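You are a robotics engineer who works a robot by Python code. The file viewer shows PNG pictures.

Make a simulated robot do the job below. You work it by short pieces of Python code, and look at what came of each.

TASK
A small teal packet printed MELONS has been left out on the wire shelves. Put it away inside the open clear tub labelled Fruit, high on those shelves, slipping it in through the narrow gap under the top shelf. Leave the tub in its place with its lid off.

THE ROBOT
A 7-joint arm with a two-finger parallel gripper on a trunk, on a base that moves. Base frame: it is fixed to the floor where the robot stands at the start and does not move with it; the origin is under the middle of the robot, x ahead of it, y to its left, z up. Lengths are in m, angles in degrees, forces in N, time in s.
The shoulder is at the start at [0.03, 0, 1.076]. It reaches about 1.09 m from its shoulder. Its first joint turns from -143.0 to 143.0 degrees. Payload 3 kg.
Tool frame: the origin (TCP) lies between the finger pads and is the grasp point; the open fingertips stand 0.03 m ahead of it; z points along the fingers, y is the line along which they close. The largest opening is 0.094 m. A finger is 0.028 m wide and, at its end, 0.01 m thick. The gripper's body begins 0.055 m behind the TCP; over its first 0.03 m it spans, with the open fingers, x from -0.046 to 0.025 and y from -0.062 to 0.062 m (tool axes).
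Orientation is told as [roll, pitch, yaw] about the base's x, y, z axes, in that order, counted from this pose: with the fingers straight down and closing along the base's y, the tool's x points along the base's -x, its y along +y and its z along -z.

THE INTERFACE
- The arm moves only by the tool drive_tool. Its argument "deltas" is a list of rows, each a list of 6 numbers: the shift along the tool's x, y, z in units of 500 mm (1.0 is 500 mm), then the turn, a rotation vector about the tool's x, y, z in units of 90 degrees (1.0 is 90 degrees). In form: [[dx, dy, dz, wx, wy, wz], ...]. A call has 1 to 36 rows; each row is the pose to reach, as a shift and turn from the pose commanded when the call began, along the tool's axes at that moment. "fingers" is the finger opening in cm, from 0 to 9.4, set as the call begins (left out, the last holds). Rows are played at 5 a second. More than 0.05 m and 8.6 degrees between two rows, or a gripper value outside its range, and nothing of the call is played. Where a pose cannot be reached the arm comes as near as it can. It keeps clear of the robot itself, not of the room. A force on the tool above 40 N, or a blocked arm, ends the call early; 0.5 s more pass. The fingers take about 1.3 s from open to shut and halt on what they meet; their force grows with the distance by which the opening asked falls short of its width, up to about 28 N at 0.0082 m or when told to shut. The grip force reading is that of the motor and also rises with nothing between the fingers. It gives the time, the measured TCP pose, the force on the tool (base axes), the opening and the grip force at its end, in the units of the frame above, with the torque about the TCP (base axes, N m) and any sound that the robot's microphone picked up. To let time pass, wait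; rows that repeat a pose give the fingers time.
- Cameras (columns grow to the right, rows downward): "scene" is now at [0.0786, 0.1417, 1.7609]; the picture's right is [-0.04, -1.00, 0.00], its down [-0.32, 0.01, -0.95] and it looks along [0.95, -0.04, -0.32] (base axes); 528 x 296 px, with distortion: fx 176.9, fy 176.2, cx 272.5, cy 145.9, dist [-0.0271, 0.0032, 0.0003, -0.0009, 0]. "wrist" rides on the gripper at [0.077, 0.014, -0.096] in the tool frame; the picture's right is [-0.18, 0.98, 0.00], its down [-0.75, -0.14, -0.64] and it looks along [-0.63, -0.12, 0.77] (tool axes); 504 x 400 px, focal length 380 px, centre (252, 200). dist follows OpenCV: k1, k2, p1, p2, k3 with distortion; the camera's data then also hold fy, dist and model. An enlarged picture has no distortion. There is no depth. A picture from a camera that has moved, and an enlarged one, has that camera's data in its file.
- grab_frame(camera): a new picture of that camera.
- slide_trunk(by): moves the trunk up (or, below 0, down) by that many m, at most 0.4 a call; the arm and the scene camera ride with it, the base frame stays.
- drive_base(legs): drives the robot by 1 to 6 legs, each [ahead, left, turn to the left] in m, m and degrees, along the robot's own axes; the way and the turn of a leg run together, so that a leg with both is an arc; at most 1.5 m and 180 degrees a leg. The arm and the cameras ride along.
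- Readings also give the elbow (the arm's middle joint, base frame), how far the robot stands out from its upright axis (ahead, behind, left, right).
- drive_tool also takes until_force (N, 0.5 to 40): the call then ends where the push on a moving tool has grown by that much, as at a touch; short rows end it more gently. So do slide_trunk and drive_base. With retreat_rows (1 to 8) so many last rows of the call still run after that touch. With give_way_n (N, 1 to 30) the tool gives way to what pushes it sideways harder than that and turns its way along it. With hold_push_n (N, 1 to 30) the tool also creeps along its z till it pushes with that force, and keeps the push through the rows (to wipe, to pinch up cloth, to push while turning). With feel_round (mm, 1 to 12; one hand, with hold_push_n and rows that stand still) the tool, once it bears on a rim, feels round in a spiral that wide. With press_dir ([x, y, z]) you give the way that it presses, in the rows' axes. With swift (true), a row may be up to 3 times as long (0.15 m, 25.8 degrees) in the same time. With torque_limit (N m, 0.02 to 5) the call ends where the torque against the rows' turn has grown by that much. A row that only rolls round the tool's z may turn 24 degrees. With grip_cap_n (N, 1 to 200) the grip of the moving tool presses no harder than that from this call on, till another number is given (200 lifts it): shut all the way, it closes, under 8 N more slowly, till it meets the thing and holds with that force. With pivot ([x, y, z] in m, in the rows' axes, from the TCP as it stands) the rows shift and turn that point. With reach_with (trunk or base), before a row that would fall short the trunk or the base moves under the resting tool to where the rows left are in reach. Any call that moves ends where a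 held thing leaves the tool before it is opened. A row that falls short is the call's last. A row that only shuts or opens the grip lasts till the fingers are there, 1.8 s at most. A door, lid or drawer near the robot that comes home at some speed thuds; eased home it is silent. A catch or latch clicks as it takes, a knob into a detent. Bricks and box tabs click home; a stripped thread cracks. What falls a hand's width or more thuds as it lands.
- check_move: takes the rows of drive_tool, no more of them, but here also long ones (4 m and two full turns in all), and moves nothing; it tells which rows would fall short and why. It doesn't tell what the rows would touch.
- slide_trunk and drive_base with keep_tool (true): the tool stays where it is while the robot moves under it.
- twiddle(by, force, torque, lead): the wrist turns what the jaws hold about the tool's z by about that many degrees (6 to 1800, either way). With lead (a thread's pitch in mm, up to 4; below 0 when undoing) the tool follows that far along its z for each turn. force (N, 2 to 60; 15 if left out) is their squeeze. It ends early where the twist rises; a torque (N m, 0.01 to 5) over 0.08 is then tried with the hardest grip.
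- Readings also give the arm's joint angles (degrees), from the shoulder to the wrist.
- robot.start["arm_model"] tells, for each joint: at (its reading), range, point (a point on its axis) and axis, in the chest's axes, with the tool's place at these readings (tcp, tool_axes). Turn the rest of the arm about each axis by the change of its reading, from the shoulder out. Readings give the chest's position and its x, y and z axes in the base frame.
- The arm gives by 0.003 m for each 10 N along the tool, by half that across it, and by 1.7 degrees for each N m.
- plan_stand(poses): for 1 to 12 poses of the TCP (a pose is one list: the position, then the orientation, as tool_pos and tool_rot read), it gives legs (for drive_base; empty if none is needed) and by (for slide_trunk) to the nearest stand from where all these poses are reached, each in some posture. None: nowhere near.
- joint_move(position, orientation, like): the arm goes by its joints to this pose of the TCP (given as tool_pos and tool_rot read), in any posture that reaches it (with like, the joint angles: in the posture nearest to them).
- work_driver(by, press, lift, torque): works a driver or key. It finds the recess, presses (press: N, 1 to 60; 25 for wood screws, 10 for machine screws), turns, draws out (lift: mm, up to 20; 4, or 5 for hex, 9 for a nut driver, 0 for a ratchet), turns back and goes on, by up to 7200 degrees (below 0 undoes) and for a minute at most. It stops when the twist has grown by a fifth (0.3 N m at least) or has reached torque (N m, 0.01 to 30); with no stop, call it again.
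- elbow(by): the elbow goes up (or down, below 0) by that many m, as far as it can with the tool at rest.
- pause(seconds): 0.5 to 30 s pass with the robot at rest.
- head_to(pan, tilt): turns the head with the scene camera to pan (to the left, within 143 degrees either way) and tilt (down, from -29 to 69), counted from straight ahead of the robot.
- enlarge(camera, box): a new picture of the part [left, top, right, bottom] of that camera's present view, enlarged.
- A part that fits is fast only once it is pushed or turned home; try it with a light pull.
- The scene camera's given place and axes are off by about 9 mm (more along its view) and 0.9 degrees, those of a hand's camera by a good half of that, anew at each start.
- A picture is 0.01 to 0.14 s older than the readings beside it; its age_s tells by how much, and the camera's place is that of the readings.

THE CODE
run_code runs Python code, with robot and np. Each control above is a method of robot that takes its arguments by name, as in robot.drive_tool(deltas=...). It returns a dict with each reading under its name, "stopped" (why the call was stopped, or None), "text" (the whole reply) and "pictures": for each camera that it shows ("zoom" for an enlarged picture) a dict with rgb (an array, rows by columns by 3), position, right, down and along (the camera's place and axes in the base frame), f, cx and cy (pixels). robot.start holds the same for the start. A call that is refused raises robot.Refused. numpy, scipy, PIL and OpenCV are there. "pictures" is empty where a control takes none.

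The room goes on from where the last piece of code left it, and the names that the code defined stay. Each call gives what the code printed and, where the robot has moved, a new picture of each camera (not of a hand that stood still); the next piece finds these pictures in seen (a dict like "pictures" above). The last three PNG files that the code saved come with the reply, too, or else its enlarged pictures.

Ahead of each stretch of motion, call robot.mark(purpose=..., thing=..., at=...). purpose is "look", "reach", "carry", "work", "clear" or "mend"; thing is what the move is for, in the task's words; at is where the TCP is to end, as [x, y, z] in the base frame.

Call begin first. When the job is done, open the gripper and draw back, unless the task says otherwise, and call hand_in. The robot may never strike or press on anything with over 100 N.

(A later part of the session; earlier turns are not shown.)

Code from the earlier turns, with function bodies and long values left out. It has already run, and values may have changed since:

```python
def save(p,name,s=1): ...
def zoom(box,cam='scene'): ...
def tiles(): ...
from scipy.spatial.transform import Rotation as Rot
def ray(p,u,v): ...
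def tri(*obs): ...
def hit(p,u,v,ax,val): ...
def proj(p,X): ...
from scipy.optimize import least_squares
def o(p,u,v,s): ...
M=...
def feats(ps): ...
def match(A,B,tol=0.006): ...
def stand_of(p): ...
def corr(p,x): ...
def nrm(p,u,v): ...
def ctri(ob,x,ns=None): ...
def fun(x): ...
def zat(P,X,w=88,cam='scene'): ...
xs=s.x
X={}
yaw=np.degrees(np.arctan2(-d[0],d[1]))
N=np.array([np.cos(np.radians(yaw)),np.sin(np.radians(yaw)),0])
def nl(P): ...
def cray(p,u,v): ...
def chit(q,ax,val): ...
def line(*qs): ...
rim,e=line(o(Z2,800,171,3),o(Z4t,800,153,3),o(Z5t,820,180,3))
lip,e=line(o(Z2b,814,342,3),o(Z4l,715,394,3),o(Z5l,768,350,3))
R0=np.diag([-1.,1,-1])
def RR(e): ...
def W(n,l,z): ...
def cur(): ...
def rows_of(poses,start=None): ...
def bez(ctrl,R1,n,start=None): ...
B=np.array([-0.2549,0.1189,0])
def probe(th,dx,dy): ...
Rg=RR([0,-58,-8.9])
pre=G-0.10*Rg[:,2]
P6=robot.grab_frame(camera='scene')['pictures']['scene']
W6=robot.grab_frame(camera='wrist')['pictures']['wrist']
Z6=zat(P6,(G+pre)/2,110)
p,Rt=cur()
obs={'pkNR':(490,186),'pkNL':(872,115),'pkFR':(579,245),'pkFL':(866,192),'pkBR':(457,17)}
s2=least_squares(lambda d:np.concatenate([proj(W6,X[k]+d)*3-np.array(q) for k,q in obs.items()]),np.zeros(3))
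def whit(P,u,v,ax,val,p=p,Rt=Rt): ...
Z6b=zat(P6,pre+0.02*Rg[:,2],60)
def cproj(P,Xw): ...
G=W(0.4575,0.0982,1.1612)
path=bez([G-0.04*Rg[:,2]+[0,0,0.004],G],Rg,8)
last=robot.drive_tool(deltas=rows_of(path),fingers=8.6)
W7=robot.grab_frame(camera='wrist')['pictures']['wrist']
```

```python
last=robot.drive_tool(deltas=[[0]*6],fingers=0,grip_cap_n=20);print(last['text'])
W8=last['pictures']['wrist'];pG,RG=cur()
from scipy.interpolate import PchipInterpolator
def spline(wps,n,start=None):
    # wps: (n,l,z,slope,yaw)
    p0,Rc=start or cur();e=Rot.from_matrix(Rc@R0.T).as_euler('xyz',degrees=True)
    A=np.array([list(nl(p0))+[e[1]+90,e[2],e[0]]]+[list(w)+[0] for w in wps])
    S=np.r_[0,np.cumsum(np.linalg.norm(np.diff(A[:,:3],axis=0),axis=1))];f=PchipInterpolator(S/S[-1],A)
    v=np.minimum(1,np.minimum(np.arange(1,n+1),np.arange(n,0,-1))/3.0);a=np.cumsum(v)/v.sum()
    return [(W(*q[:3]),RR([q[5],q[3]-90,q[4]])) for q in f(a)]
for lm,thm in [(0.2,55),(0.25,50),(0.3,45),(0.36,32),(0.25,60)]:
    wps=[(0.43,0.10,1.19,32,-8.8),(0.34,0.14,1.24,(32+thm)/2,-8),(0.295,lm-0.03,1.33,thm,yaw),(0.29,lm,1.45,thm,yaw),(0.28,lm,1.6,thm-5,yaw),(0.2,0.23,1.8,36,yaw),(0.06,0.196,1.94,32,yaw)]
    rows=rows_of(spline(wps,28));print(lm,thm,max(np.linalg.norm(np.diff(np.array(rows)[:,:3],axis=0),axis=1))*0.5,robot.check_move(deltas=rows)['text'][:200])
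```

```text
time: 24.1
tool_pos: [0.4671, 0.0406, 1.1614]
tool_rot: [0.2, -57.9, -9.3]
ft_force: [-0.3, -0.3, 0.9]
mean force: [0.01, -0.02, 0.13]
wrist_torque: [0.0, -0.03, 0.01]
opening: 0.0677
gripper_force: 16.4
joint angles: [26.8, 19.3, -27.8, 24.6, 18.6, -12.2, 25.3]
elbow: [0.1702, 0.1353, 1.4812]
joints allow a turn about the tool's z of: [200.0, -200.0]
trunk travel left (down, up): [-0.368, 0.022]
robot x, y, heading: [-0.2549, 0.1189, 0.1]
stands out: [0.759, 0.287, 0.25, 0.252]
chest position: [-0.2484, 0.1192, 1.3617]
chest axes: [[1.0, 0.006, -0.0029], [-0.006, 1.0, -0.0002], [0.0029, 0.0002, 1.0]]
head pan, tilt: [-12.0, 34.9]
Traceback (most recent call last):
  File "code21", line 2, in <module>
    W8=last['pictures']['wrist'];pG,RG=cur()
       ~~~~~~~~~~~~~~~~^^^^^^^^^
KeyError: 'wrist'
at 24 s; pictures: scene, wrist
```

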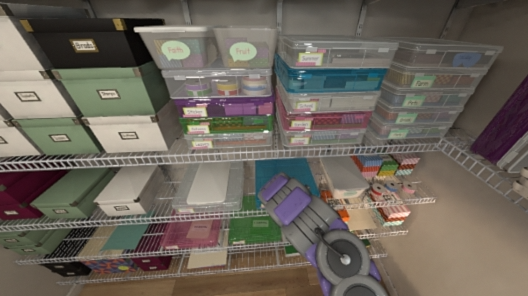

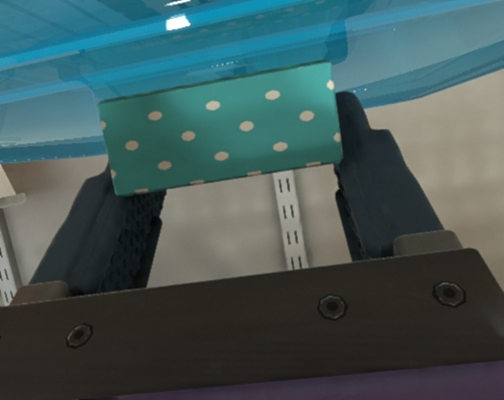

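```python
g=robot.grab_frame(camera='wrist');print(g['text']);W8=g['pictures']['wrist'];save(W8,'b.png',3);pG,RG=cur()
from scipy.interpolate import PchipInterpolator
def spline(wps,n,start=None):
    # wps: (n,l,z,slope,yaw)
    p0,Rc=start or cur();e=Rot.from_matrix(Rc@R0.T).as_euler('xyz',degrees=True)
    A=np.array([list(nl(p0))+[e[1]+90,e[2],e[0]]]+[list(w)+[0] for w in wps])
    S=np.r_[0,np.cumsum(np.linalg.norm(np.diff(A[:,:3],axis=0),axis=1))];f=PchipInterpolator(S/S[-1],A)
    v=np.minimum(1,np.minimum(np.arange(1,n+1),np.arange(n,0,-1))/3.0);a=np.cumsum(v)/v.sum()
    return [(W(*q[:3]),RR([q[5],q[3]-90,q[4]])) for q in f(a)]
for lm,thm in [(0.2,55),(0.25,50),(0.3,45),(0.36,32),(0.25,60)]:
    wps=[(0.43,0.10,1.19,32,-8.8),(0.34,0.14,1.24,(32+thm)/2,-8),(0.295,lm-0.03,1.33,thm,yaw),(0.29,lm,1.45,thm,yaw),(0.28,lm,1.6,thm-5,yaw),(0.2,0.23,1.8,36,yaw),(0.06,0.196,1.94,32,yaw)]
    rows=rows_of(spline(wps,28));print(lm,thm,max(np.linalg.norm(np.diff(np.array(rows)[:,:3],axis=0),axis=1))*0.5,robot.check_move(deltas=rows)['text'][:200])
```

```text
taken
0.2 55 0.03900600798200263 would fall short: row 24, 25, 26, 27, 28 (row 24: the arm would meet the robot's body; short by 0.036 m and 1.0 degrees; no clear posture reaches the last pose from here; it does with the base 0.071 m
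0.25 50 0.04031393129955524 would fall short: row 24, 25, 26, 27, 28 (row 24: the arm would meet the robot's body; short by 0.034 m and 1.0 degrees; no clear posture reaches the last pose from here; it does with the base 0.071 m
0.3 45 0.043934920985673705 would fall short: row 26, 27, 28 (row 26: the arm would meet the robot's body; short by 0.029 m and 1.0 degrees; no clear posture reaches the last pose from here; it does with the base 0.071 m ahead a
0.36 32 0.04883863814084053 would fall short: row 26, 27, 28 (row 26: the arm would meet the robot's body; short by 0.011 m and 0.0 degrees; no clear posture reaches the last pose from here; it does with the base 0.071 m ahead a
0.25 60 0.04031393129955524 would fall short: row 24, 26, 27, 28 (row 24: the arm would meet the robot's body; short by 0.037 m and 1.0 degrees; no clear posture reaches the last pose from here; it does with the base 0.071 m ahe
at 24 s; pictures: scene, wrist, b.png
```

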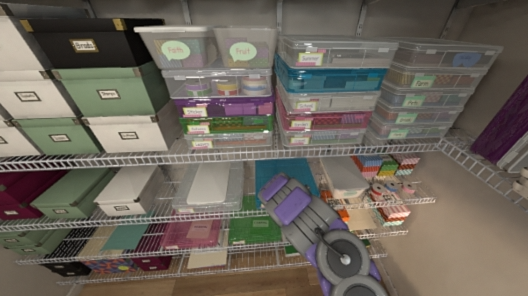

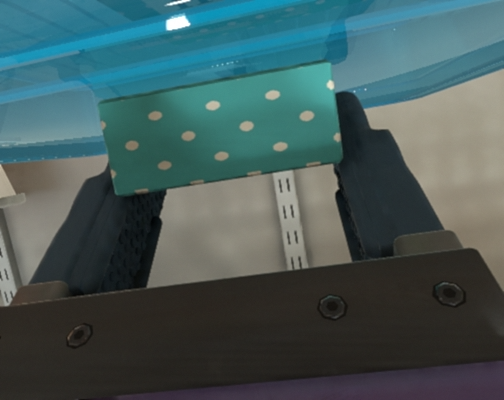

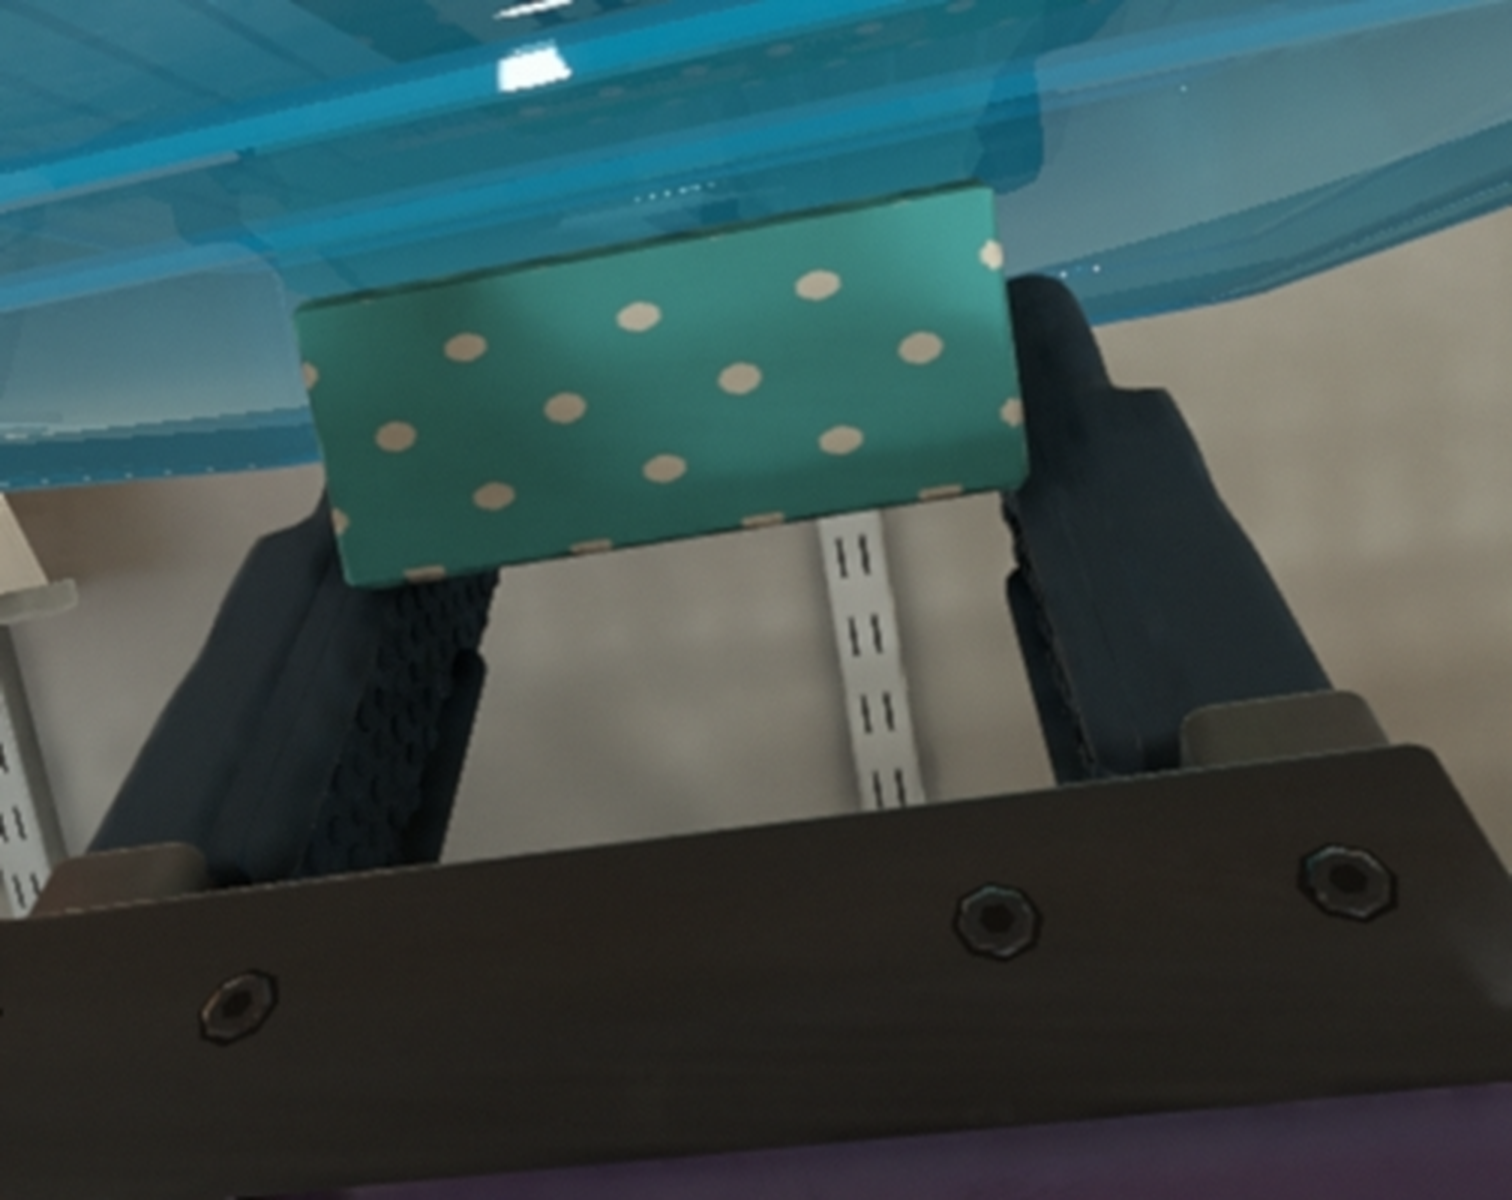

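```python
pairs={'d1':((555,38),(470,344)),'d2':((653,17),(643,314)),'d3':((515,91),(401,433)),'d4':((810,32),(923,344)),'d5':((571,125),(498,492)),'d6':((766,87),(844,436)),'NR':((490,186),(354,588)),'NL':((872,115),(1030,478)),'BR':((457,17),(302,303)),'eR':((464,57),(312,373)),'eL':((866,68),(1022,408))}
for k,(a,b) in pairs.items():
    Xw,e=tri(o(W6,*a,3),o(W7,*b,3));print(k,nl(Xw),(RG.T@(Xw-pG)).round(4),e)
Zw=zoom([290,60,416,160],'wrist');save(Zw,'a.png',2)
Zw2=zoom([290,130,416,230],'wrist');im=np.clip(Zw2['rgb'].astype(float)*2.5,0,255);save({'rgb':im},'b.png',2)
```

```text
d1 [0.4389 0.0794 1.1338] [ 0.0332 -0.0212 -0.0011] [0.0005, 0.0005]
d2 [0.4377 0.0961 1.1341] [ 0.0339 -0.0045 -0.0026] [0.0006, 0.0006]
d3 [0.4383 0.0714 1.1408] [ 0.0275 -0.0291 -0.0051] [0.0005, 0.0005]
d4 [0.4377 0.1202 1.1409] [ 0.0285  0.0196 -0.0069] [0.0004, 0.0004]
d5 [0.4382 0.0797 1.1476] [ 0.0219 -0.0208 -0.009 ] [0.0005, 0.0005]
d6 [0.4381 0.1121 1.1476] [ 0.0225  0.0116 -0.0099] [0.0005, 0.0005]
NR [0.4377 0.0644 1.1546] [ 0.016  -0.0361 -0.0128] [0.0003, 0.0003]
NL [0.4414 0.1281 1.154 ] [ 0.0157  0.0276 -0.011 ] [0.0005, 0.0005]
BR [0.44   0.0634 1.1271] [ 0.038  -0.0371  0.0038] [0.0006, 0.0006]
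eR [0.4385 0.0638 1.1339] [ 0.033  -0.0367 -0.001 ] [0.0005, 0.0005]
eL [0.4384 0.1279 1.1477] [ 0.0226  0.0274 -0.0101] [0.0004, 0.0004]
at 24 s; pictures: a.png, b.png
```

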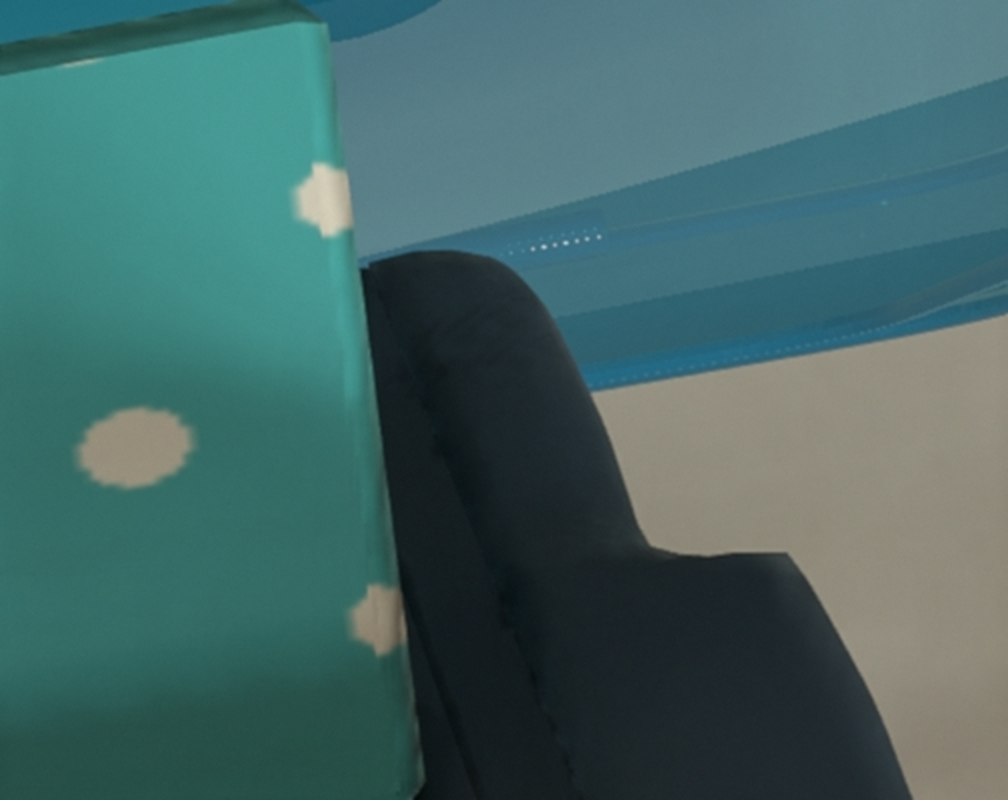

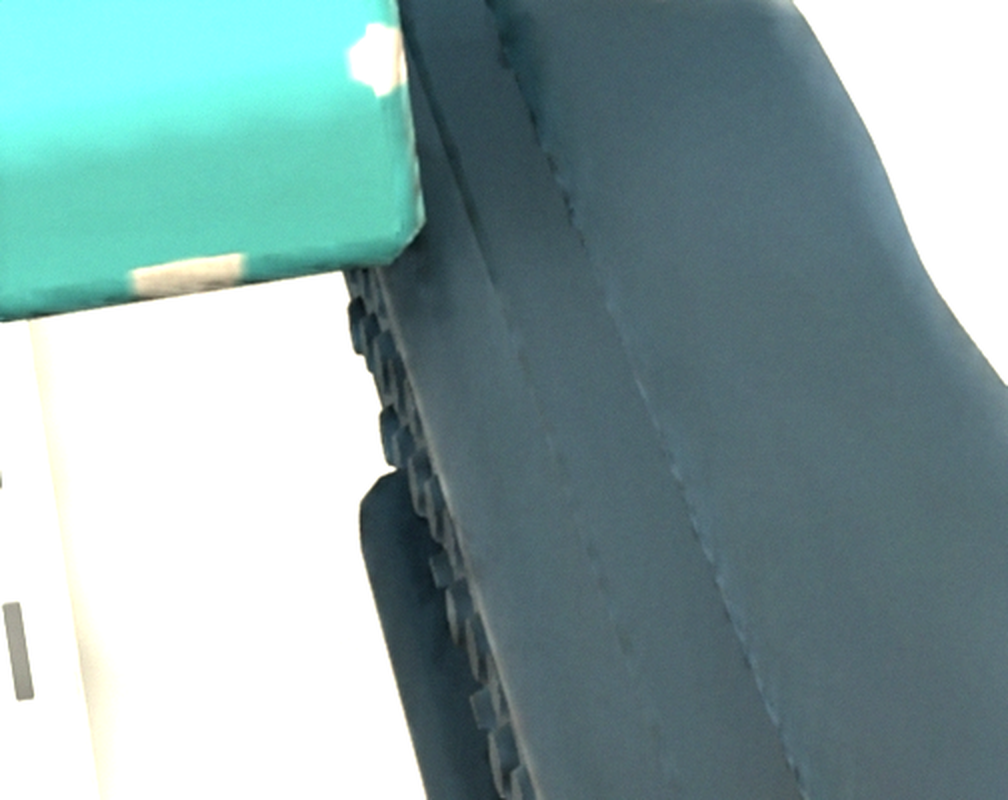

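```python
last=robot.pause(seconds=0.5);print(last['text'])
```

```text
time: 24.6
tool_pos: [0.4671, 0.0406, 1.1614]
tool_rot: [0.2, -57.9, -9.3]
ft_force: [-0.8, 0.0, 0.0]
mean force: [-0.05, 0.01, -0.24]
wrist_torque: [-0.02, -0.01, 0.0]
opening: 0.0677
gripper_force: 16.7
joint angles: [26.8, 19.3, -27.8, 24.6, 18.6, -12.2, 25.3]
elbow: [0.1702, 0.1353, 1.4812]
trunk travel left (down, up): [-0.368, 0.022]
robot x, y, heading: [-0.2549, 0.1189, 0.1]
stands out: [0.759, 0.287, 0.25, 0.252]
chest position: [-0.2485, 0.1192, 1.3617]
chest axes: [[1.0, 0.006, -0.0028], [-0.006, 1.0, -0.0002], [0.0028, 0.0002, 1.0]]
head pan, tilt: [-12.0, 34.9]
at 25 s; pictures: scene, wrist
```

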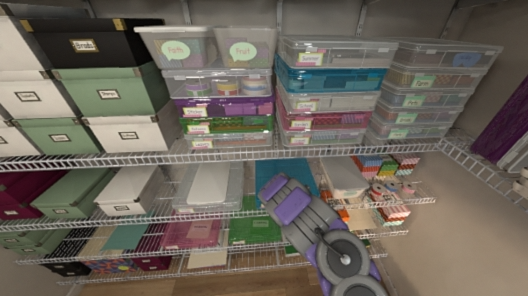

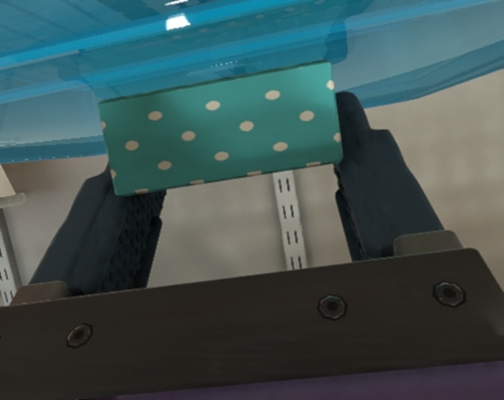

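```python
print(nl(B))
for lm,thm,nm in [(0.1,55,0.30),(0.1,50,0.30),(0.1,45,0.30),(0.15,50,0.295),(0.1,40,0.30)]:
    wps=[(0.44,0.10,1.19,32,-8.8),(0.35,0.10,1.24,(32+thm)/2,-8),(nm+0.005,lm,1.33,thm,yaw),(nm,lm,1.45,thm,yaw),(nm-0.01,lm,1.6,thm-3,yaw),(0.21,0.08,1.8,36,yaw),(0.08,0.07,1.94,32,yaw)]
    rows=rows_of(spline(wps,27));print(lm,thm,max(np.linalg.norm(np.diff(np.array(rows)[:,:3],axis=0),axis=1))*0.5)
    Ri=RR([0,-58,yaw]);ext=rows_of([(W(*q),Ri) for q in [(0.13,0.07,1.945),(0.18,0.07,1.945),(0.21,0.07,1.93),(0.215,0.07,1.90)]])
    print(robot.check_move(deltas=rows+ext)['text'][:200])
```

```text
[-0.268   0.0854  0.    ]
0.1 55 0.03903475647710755
every row is in reach
0.1 50 0.03903475647710755
every row is in reach
0.1 45 0.03903475647710755
every row is in reach
0.15 50 0.04171163906569812
every row is in reach
0.1 40 0.03903475647710755
every row is in reach
at 25 s; pictures: scene, wrist
```

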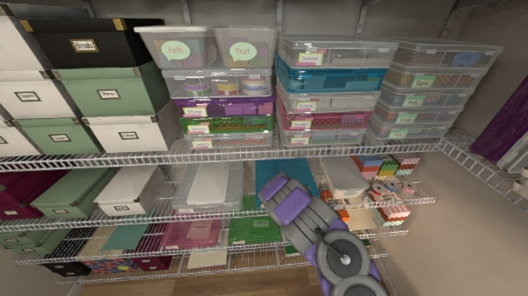

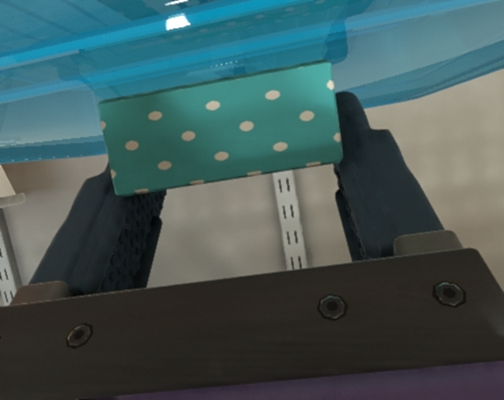

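```python
robot.mark(purpose='carry',thing='MELONS packet',at=list(map(float,W(0.08,0.07,1.94))))
path=bez([pG+[0,0,0.02],W(0.44,0.10,1.195)],Rg,3)
last=robot.drive_tool(deltas=rows_of(path));print(last['text'])
```

```text
time: 26.3
tool_pos: [0.4455, 0.0427, 1.1955]
tool_rot: [0.2, -57.9, -9.2]
ft_force: [0.2, -0.3, 0.3]
wrist_torque: [0.01, -0.02, 0.0]
opening: 0.0677
gripper_force: 17.2
joint angles: [21.5, 17.1, -26.4, 27.2, 13.0, -13.0, 33.1]
elbow: [0.1557, 0.1584, 1.5122]
joints allow a turn about the tool's z of: [220.0, -210.0]
trunk travel left (down, up): [-0.368, 0.022]
robot x, y, heading: [-0.2549, 0.1189, 0.1]
stands out: [0.739, 0.287, 0.25, 0.252]
chest position: [-0.2486, 0.1194, 1.3617]
chest axes: [[1.0, 0.006, -0.0027], [-0.006, 1.0, -0.0004], [0.0027, 0.0004, 1.0]]
head pan, tilt: [-12.0, 34.9]
at 26 s; pictures: scene, wrist
```

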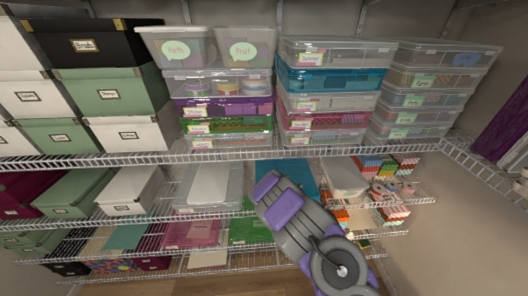

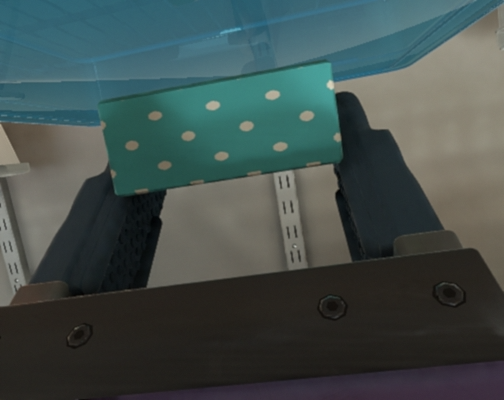

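```python
last=robot.head_to(pan=-12,tilt=5)
thm=45;nm=0.29
wps=[(0.345,0.10,1.245,39,-8),(nm+0.005,0.1,1.33,thm,yaw),(nm,0.1,1.45,thm,yaw),(nm-0.01,0.1,1.6,thm-3,yaw),(0.21,0.08,1.8,36,yaw),(0.08,0.07,1.94,32,yaw)]
rows=rows_of(spline(wps,26));t=robot.check_move(deltas=rows)['text'];print(t)
if t.startswith('every'):
    last=robot.drive_tool(deltas=rows);print(last['text'],nl(cur()[0]))
```

```text
every row is in reach
time: 34.0
tool_pos: [0.0896, 0.0602, 1.9374]
tool_rot: [-0.4, -57.9, -6.9]
ft_force: [-0.2, 0.2, -0.1]
wrist_torque: [0.02, 0.03, 0.01]
opening: 0.0677
gripper_force: 16.9
joint angles: [-22.0, -5.0, 3.1, 10.3, -29.9, 32.1, 8.4]
elbow: [-0.2581, 0.0706, 1.8954]
joints allow a turn about the tool's z of: [170.0, -190.0]
trunk travel left (down, up): [-0.368, 0.022]
robot x, y, heading: [-0.2549, 0.1189, 0.1]
stands out: [0.381, 0.287, 0.25, 0.252]
chest position: [-0.2526, 0.1191, 1.3591]
chest axes: [[1.0, 0.006, -0.0004], [-0.006, 1.0, -0.0002], [0.0004, 0.0002, 1.0]]
head pan, tilt: [-12.0, 5.0] [0.0812 0.0711 1.9374]
at 34 s; pictures: scene, wrist
```

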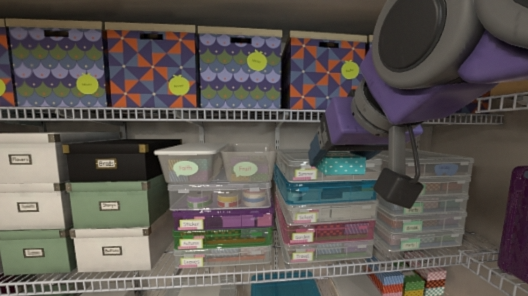

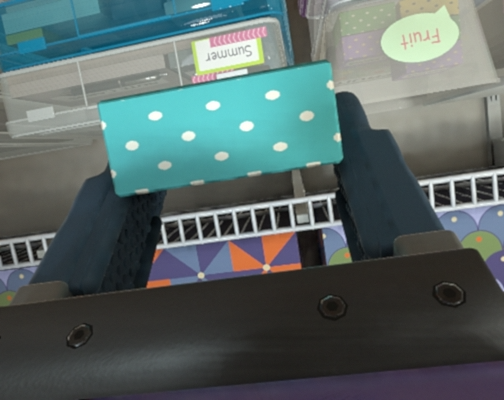

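```python
W9=robot.grab_frame(camera='wrist')['pictures']['wrist']
tgt=W(0.33,0.196,1.9374);d=tgt-cur()[0];h=np.radians(0.25)
leg=[float(d[0]*np.cos(h)+d[1]*np.sin(h)),float(-d[0]*np.sin(h)+d[1]*np.cos(h)),0]
robot.mark(purpose='carry',thing='MELONS packet',at=list(map(float,tgt)))
last=robot.drive_base(legs=[leg]);print(last['text'],nl(cur()[0]))
P10=robot.grab_frame(camera='scene')['pictures']['scene'];W10=robot.grab_frame(camera='wrist')['pictures']['wrist']
Z10=zat(P10,W(0.38,0.21,1.91),220);save(Z10,'a.png',3);save(W10,'b.png',3)
```

```text
time: 36.5
tool_pos: [0.3515, 0.154, 1.9406]
tool_rot: [-0.5, -57.8, -6.8]
ft_force: [-0.3, -1.1, 0.0]
wrist_torque: [-0.04, 0.01, -0.02]
opening: 0.0677
gripper_force: 17.0
joint angles: [-22.0, -5.0, 3.1, 10.3, -29.9, 32.2, 8.4]
elbow: [0.006, 0.1647, 1.8936]
trunk travel left (down, up): [-0.367, 0.023]
robot x, y, heading: [0.0084, 0.2118, 0.3]
stands out: [0.381, 0.274, 0.26, 0.259]
chest position: [0.0096, 0.212, 1.36]
chest axes: [[1.0, 0.0075, -0.0003], [-0.0075, 1.0, -0.0001], [0.0003, 0.0001, 1.0]]
head pan, tilt: [-12.0, 5.0] [0.329  0.1976 1.9406]
at 36 s; pictures: scene, wrist, a.png, b.png
```

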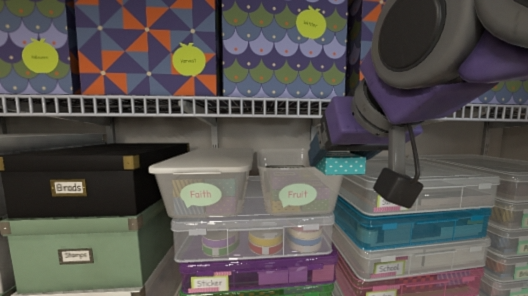

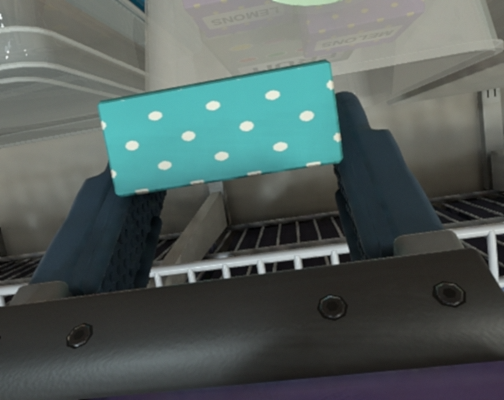

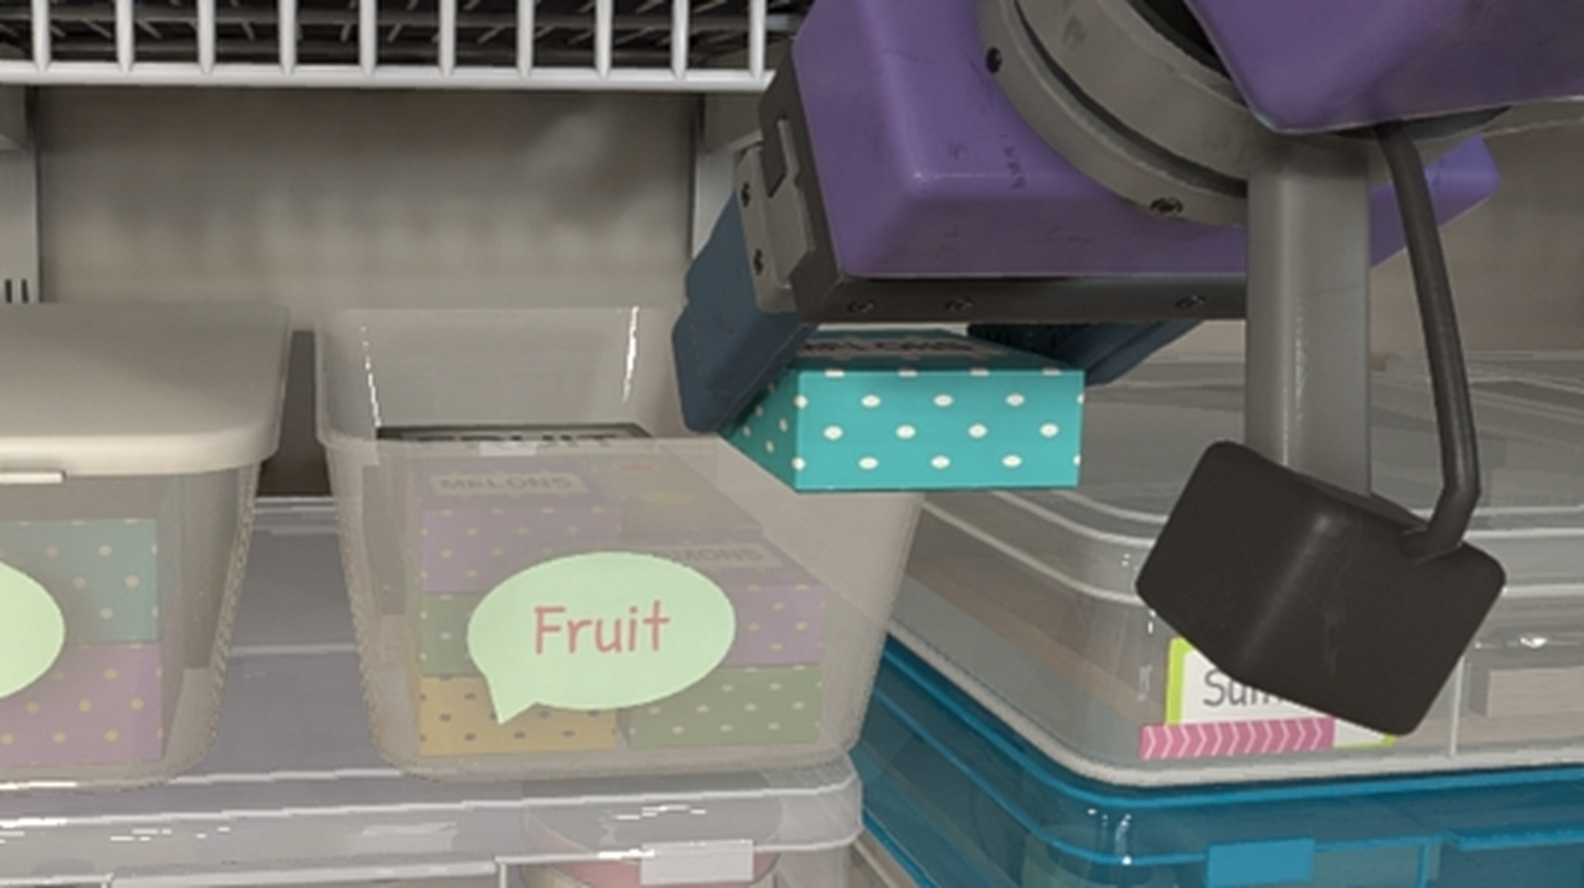

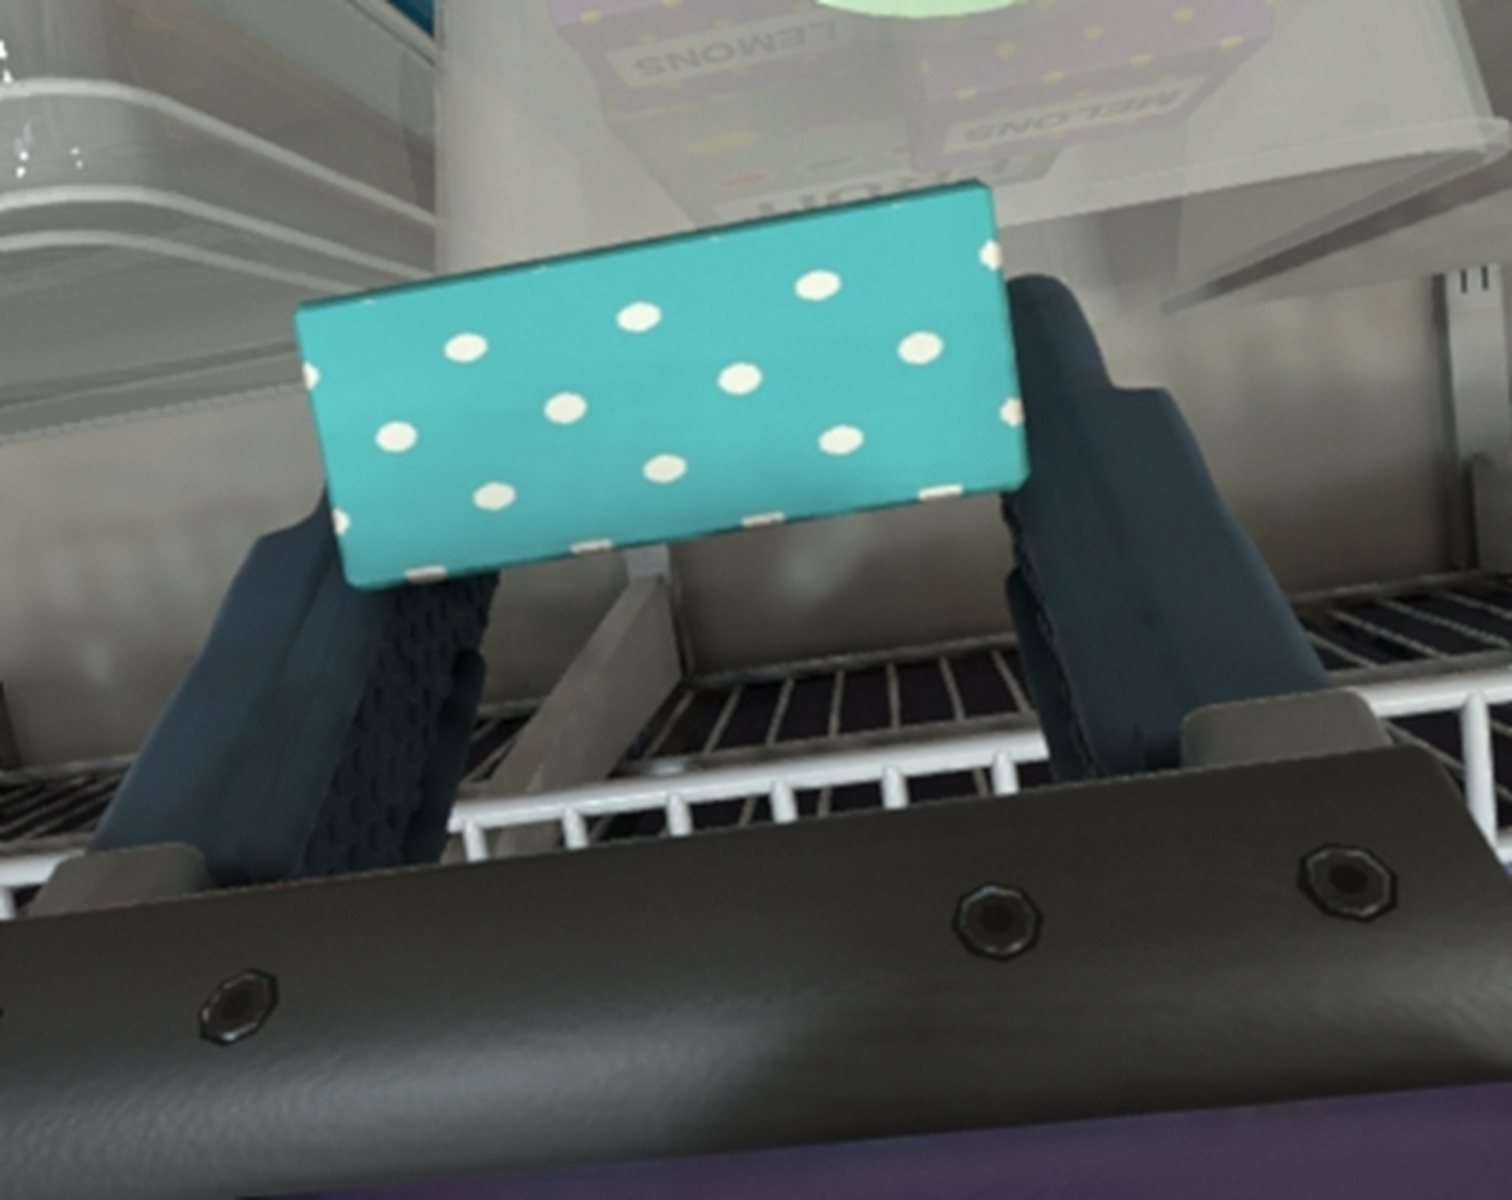

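```python
p,Rt=cur()
tub={'tail':(499,723),'idot':(633,605),'purpR':(826,586),'purpL':(421,507),'greenBR':(819,742),'yelBL':(420,755)}
st=least_squares(lambda d:np.concatenate([cproj(Z10,X[k]+d)*3-np.array(q) for k,q in tub.items()]),np.zeros(3));print('tub shift',nl(st.x),st.fun.round())
# dots on the packet's rear face in the tool frame (wrist triangulation, recentred between the pads)
dots={(1012,461):[0.0332,-0.0212,-0.0011],(940,462):[0.0339,-0.0045,-0.0026],(1049,430):[0.0275,-0.0291,-0.0051],(833,432):[0.0285,0.0196,-0.0069],(1015,400):[0.0219,-0.0208,-0.009],(870,401):[0.0225,0.0116,-0.0099]}
sp=least_squares(lambda d:np.concatenate([cproj(Z10,p+Rt@(np.array(t)+[0,0.0045,0])+d)*3-np.array(q) for q,t in dots.items()]),np.zeros(3));print('packet shift',nl(sp.x),sp.fun.round())
for t in ([0.014,0.044,0.03],[0.025,0.06,-0.055]): print(t,(cproj(Z10,p+Rt@np.array(t))*3).round())
for q in [(797,491),(1078,486),(801,371),(1084,369)]: print('pk',nl(chit(o(Z10,*q,3),N,(p+sp.x)@N-0.0195)))
print('rim',nl(chit(o(Z10,650,440,3),N,rim[0]+st.x@N)),'lip',nl(chit(o(Z10,600,89,3),N,lip[0]+st.x@N)),'3R',nl(chit(o(Z10,620,506,3),N,0.432+st.x@N)))
# wrist view
for k,q,z in [('3R',(922,106),1.8686),('purpL',(1272,36),1.8686),('purpR',(553,25),1.8419)]:
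    o_,d=ray(W10,q[0]/3,q[1]/3);print(k,nl(o_+d*(0.433-o_@N)/(d@N)))
o_,d=ray(W10,1100/3,212/3);print('rim w',nl(o_+d*(0.40-o_@N)/(d@N)))
o_,d=ray(W10,800/3,762/3);print('lip w',nl(o_+d*(0.47-o_@N)/(d@N)))
Zr=zat(P10,W(0.42,0.2,1.86),110);save(Zr,'a.png',3)
```

```text
tub shift [-0.0033  0.0018  0.002 ] [-0.  1.  1.  3. -1. -6. -0.  2.  0. -2. -0.  2.]
packet shift [-0.0062  0.0088  0.001 ] [-1. -0.  1.  1.  0. -2.  0.  2. -0. -2. -0.  1.]
[0.014, 0.044, 0.03] [713. 429.]
[0.025, 0.06, -0.055] [767. 325.]
pk [0.3033 0.2372 1.9086]
pk [0.3033 0.1748 1.9086]
pk [0.3033 0.2372 1.9342]
pk [0.3033 0.175  1.9341]
rim [0.3951 0.2438 1.899 ] lip [0.466  0.2441 2.0021] 3R [0.4287 0.2437 1.8703]
3R [0.433  0.2318 1.8677]
purpL [0.433 0.295 1.867]
purpR [0.433  0.1653 1.8407]
rim w [0.4    0.2546 1.8971]
lip w [0.47   0.1867 2.0003]
at 36 s; pictures: a.png
```

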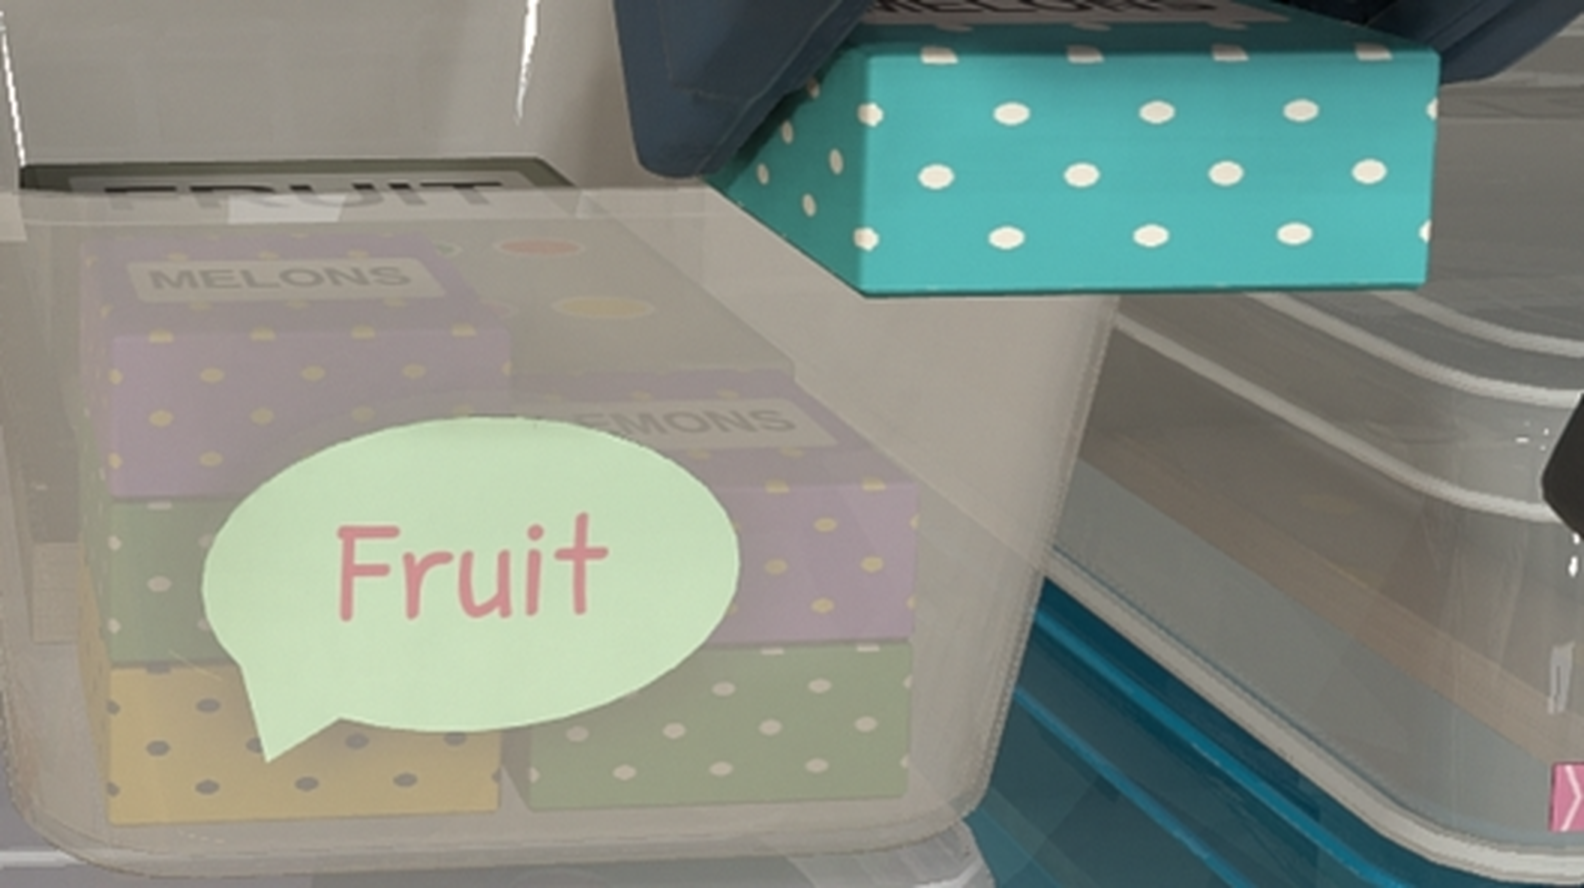

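```python
Ri=RR([0,-58,yaw])
F=W(0.4575,0.1978,1.901)
robot.mark(purpose='carry',thing='MELONS packet',at=list(map(float,F)))
path=spline([(0.42,0.1978,1.943,32,yaw),(0.44,0.1978,1.94,32,yaw),(0.453,0.1978,1.928,32,yaw)],12)
rows=rows_of(path);t=robot.check_move(deltas=rows+rows_of([(F,Ri)]))['text'];print(t)
if t.startswith('every'):
    last=robot.drive_tool(deltas=rows);print(last['text'],nl(cur()[0]))
    P11=robot.grab_frame(camera='scene')['pictures']['scene'];W11=robot.grab_frame(camera='wrist')['pictures']['wrist']
    Z11=zat(P11,W(0.42,0.21,1.91),200);save(Z11,'a.png',3);save(W11,'b.png',3)
```

```text
every row is in reach
time: 39.9
tool_pos: [0.476, 0.139, 1.928]
tool_rot: [-0.4, -58.1, -6.8]
ft_force: [-0.8, -0.3, 0.0]
wrist_torque: [0.01, -0.01, 0.0]
opening: 0.0677
gripper_force: 17.7
joint angles: [-20.7, 0.2, 6.4, 7.1, -30.6, 30.1, 3.2]
elbow: [0.1138, 0.1715, 1.891]
joints allow a turn about the tool's z of: [170.0, -180.0]
trunk travel left (down, up): [-0.367, 0.023]
robot x, y, heading: [0.0084, 0.2117, 0.3]
stands out: [0.504, 0.273, 0.26, 0.259]
chest position: [0.0104, 0.214, 1.3594]
chest axes: [[1.0, 0.0075, -0.001], [-0.0075, 1.0, -0.0002], [0.001, 0.0002, 1.0]]
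head pan, tilt: [-12.0, 5.0] [0.4544 0.1986 1.928 ]
at 40 s; pictures: scene, wrist, a.png, b.png
```

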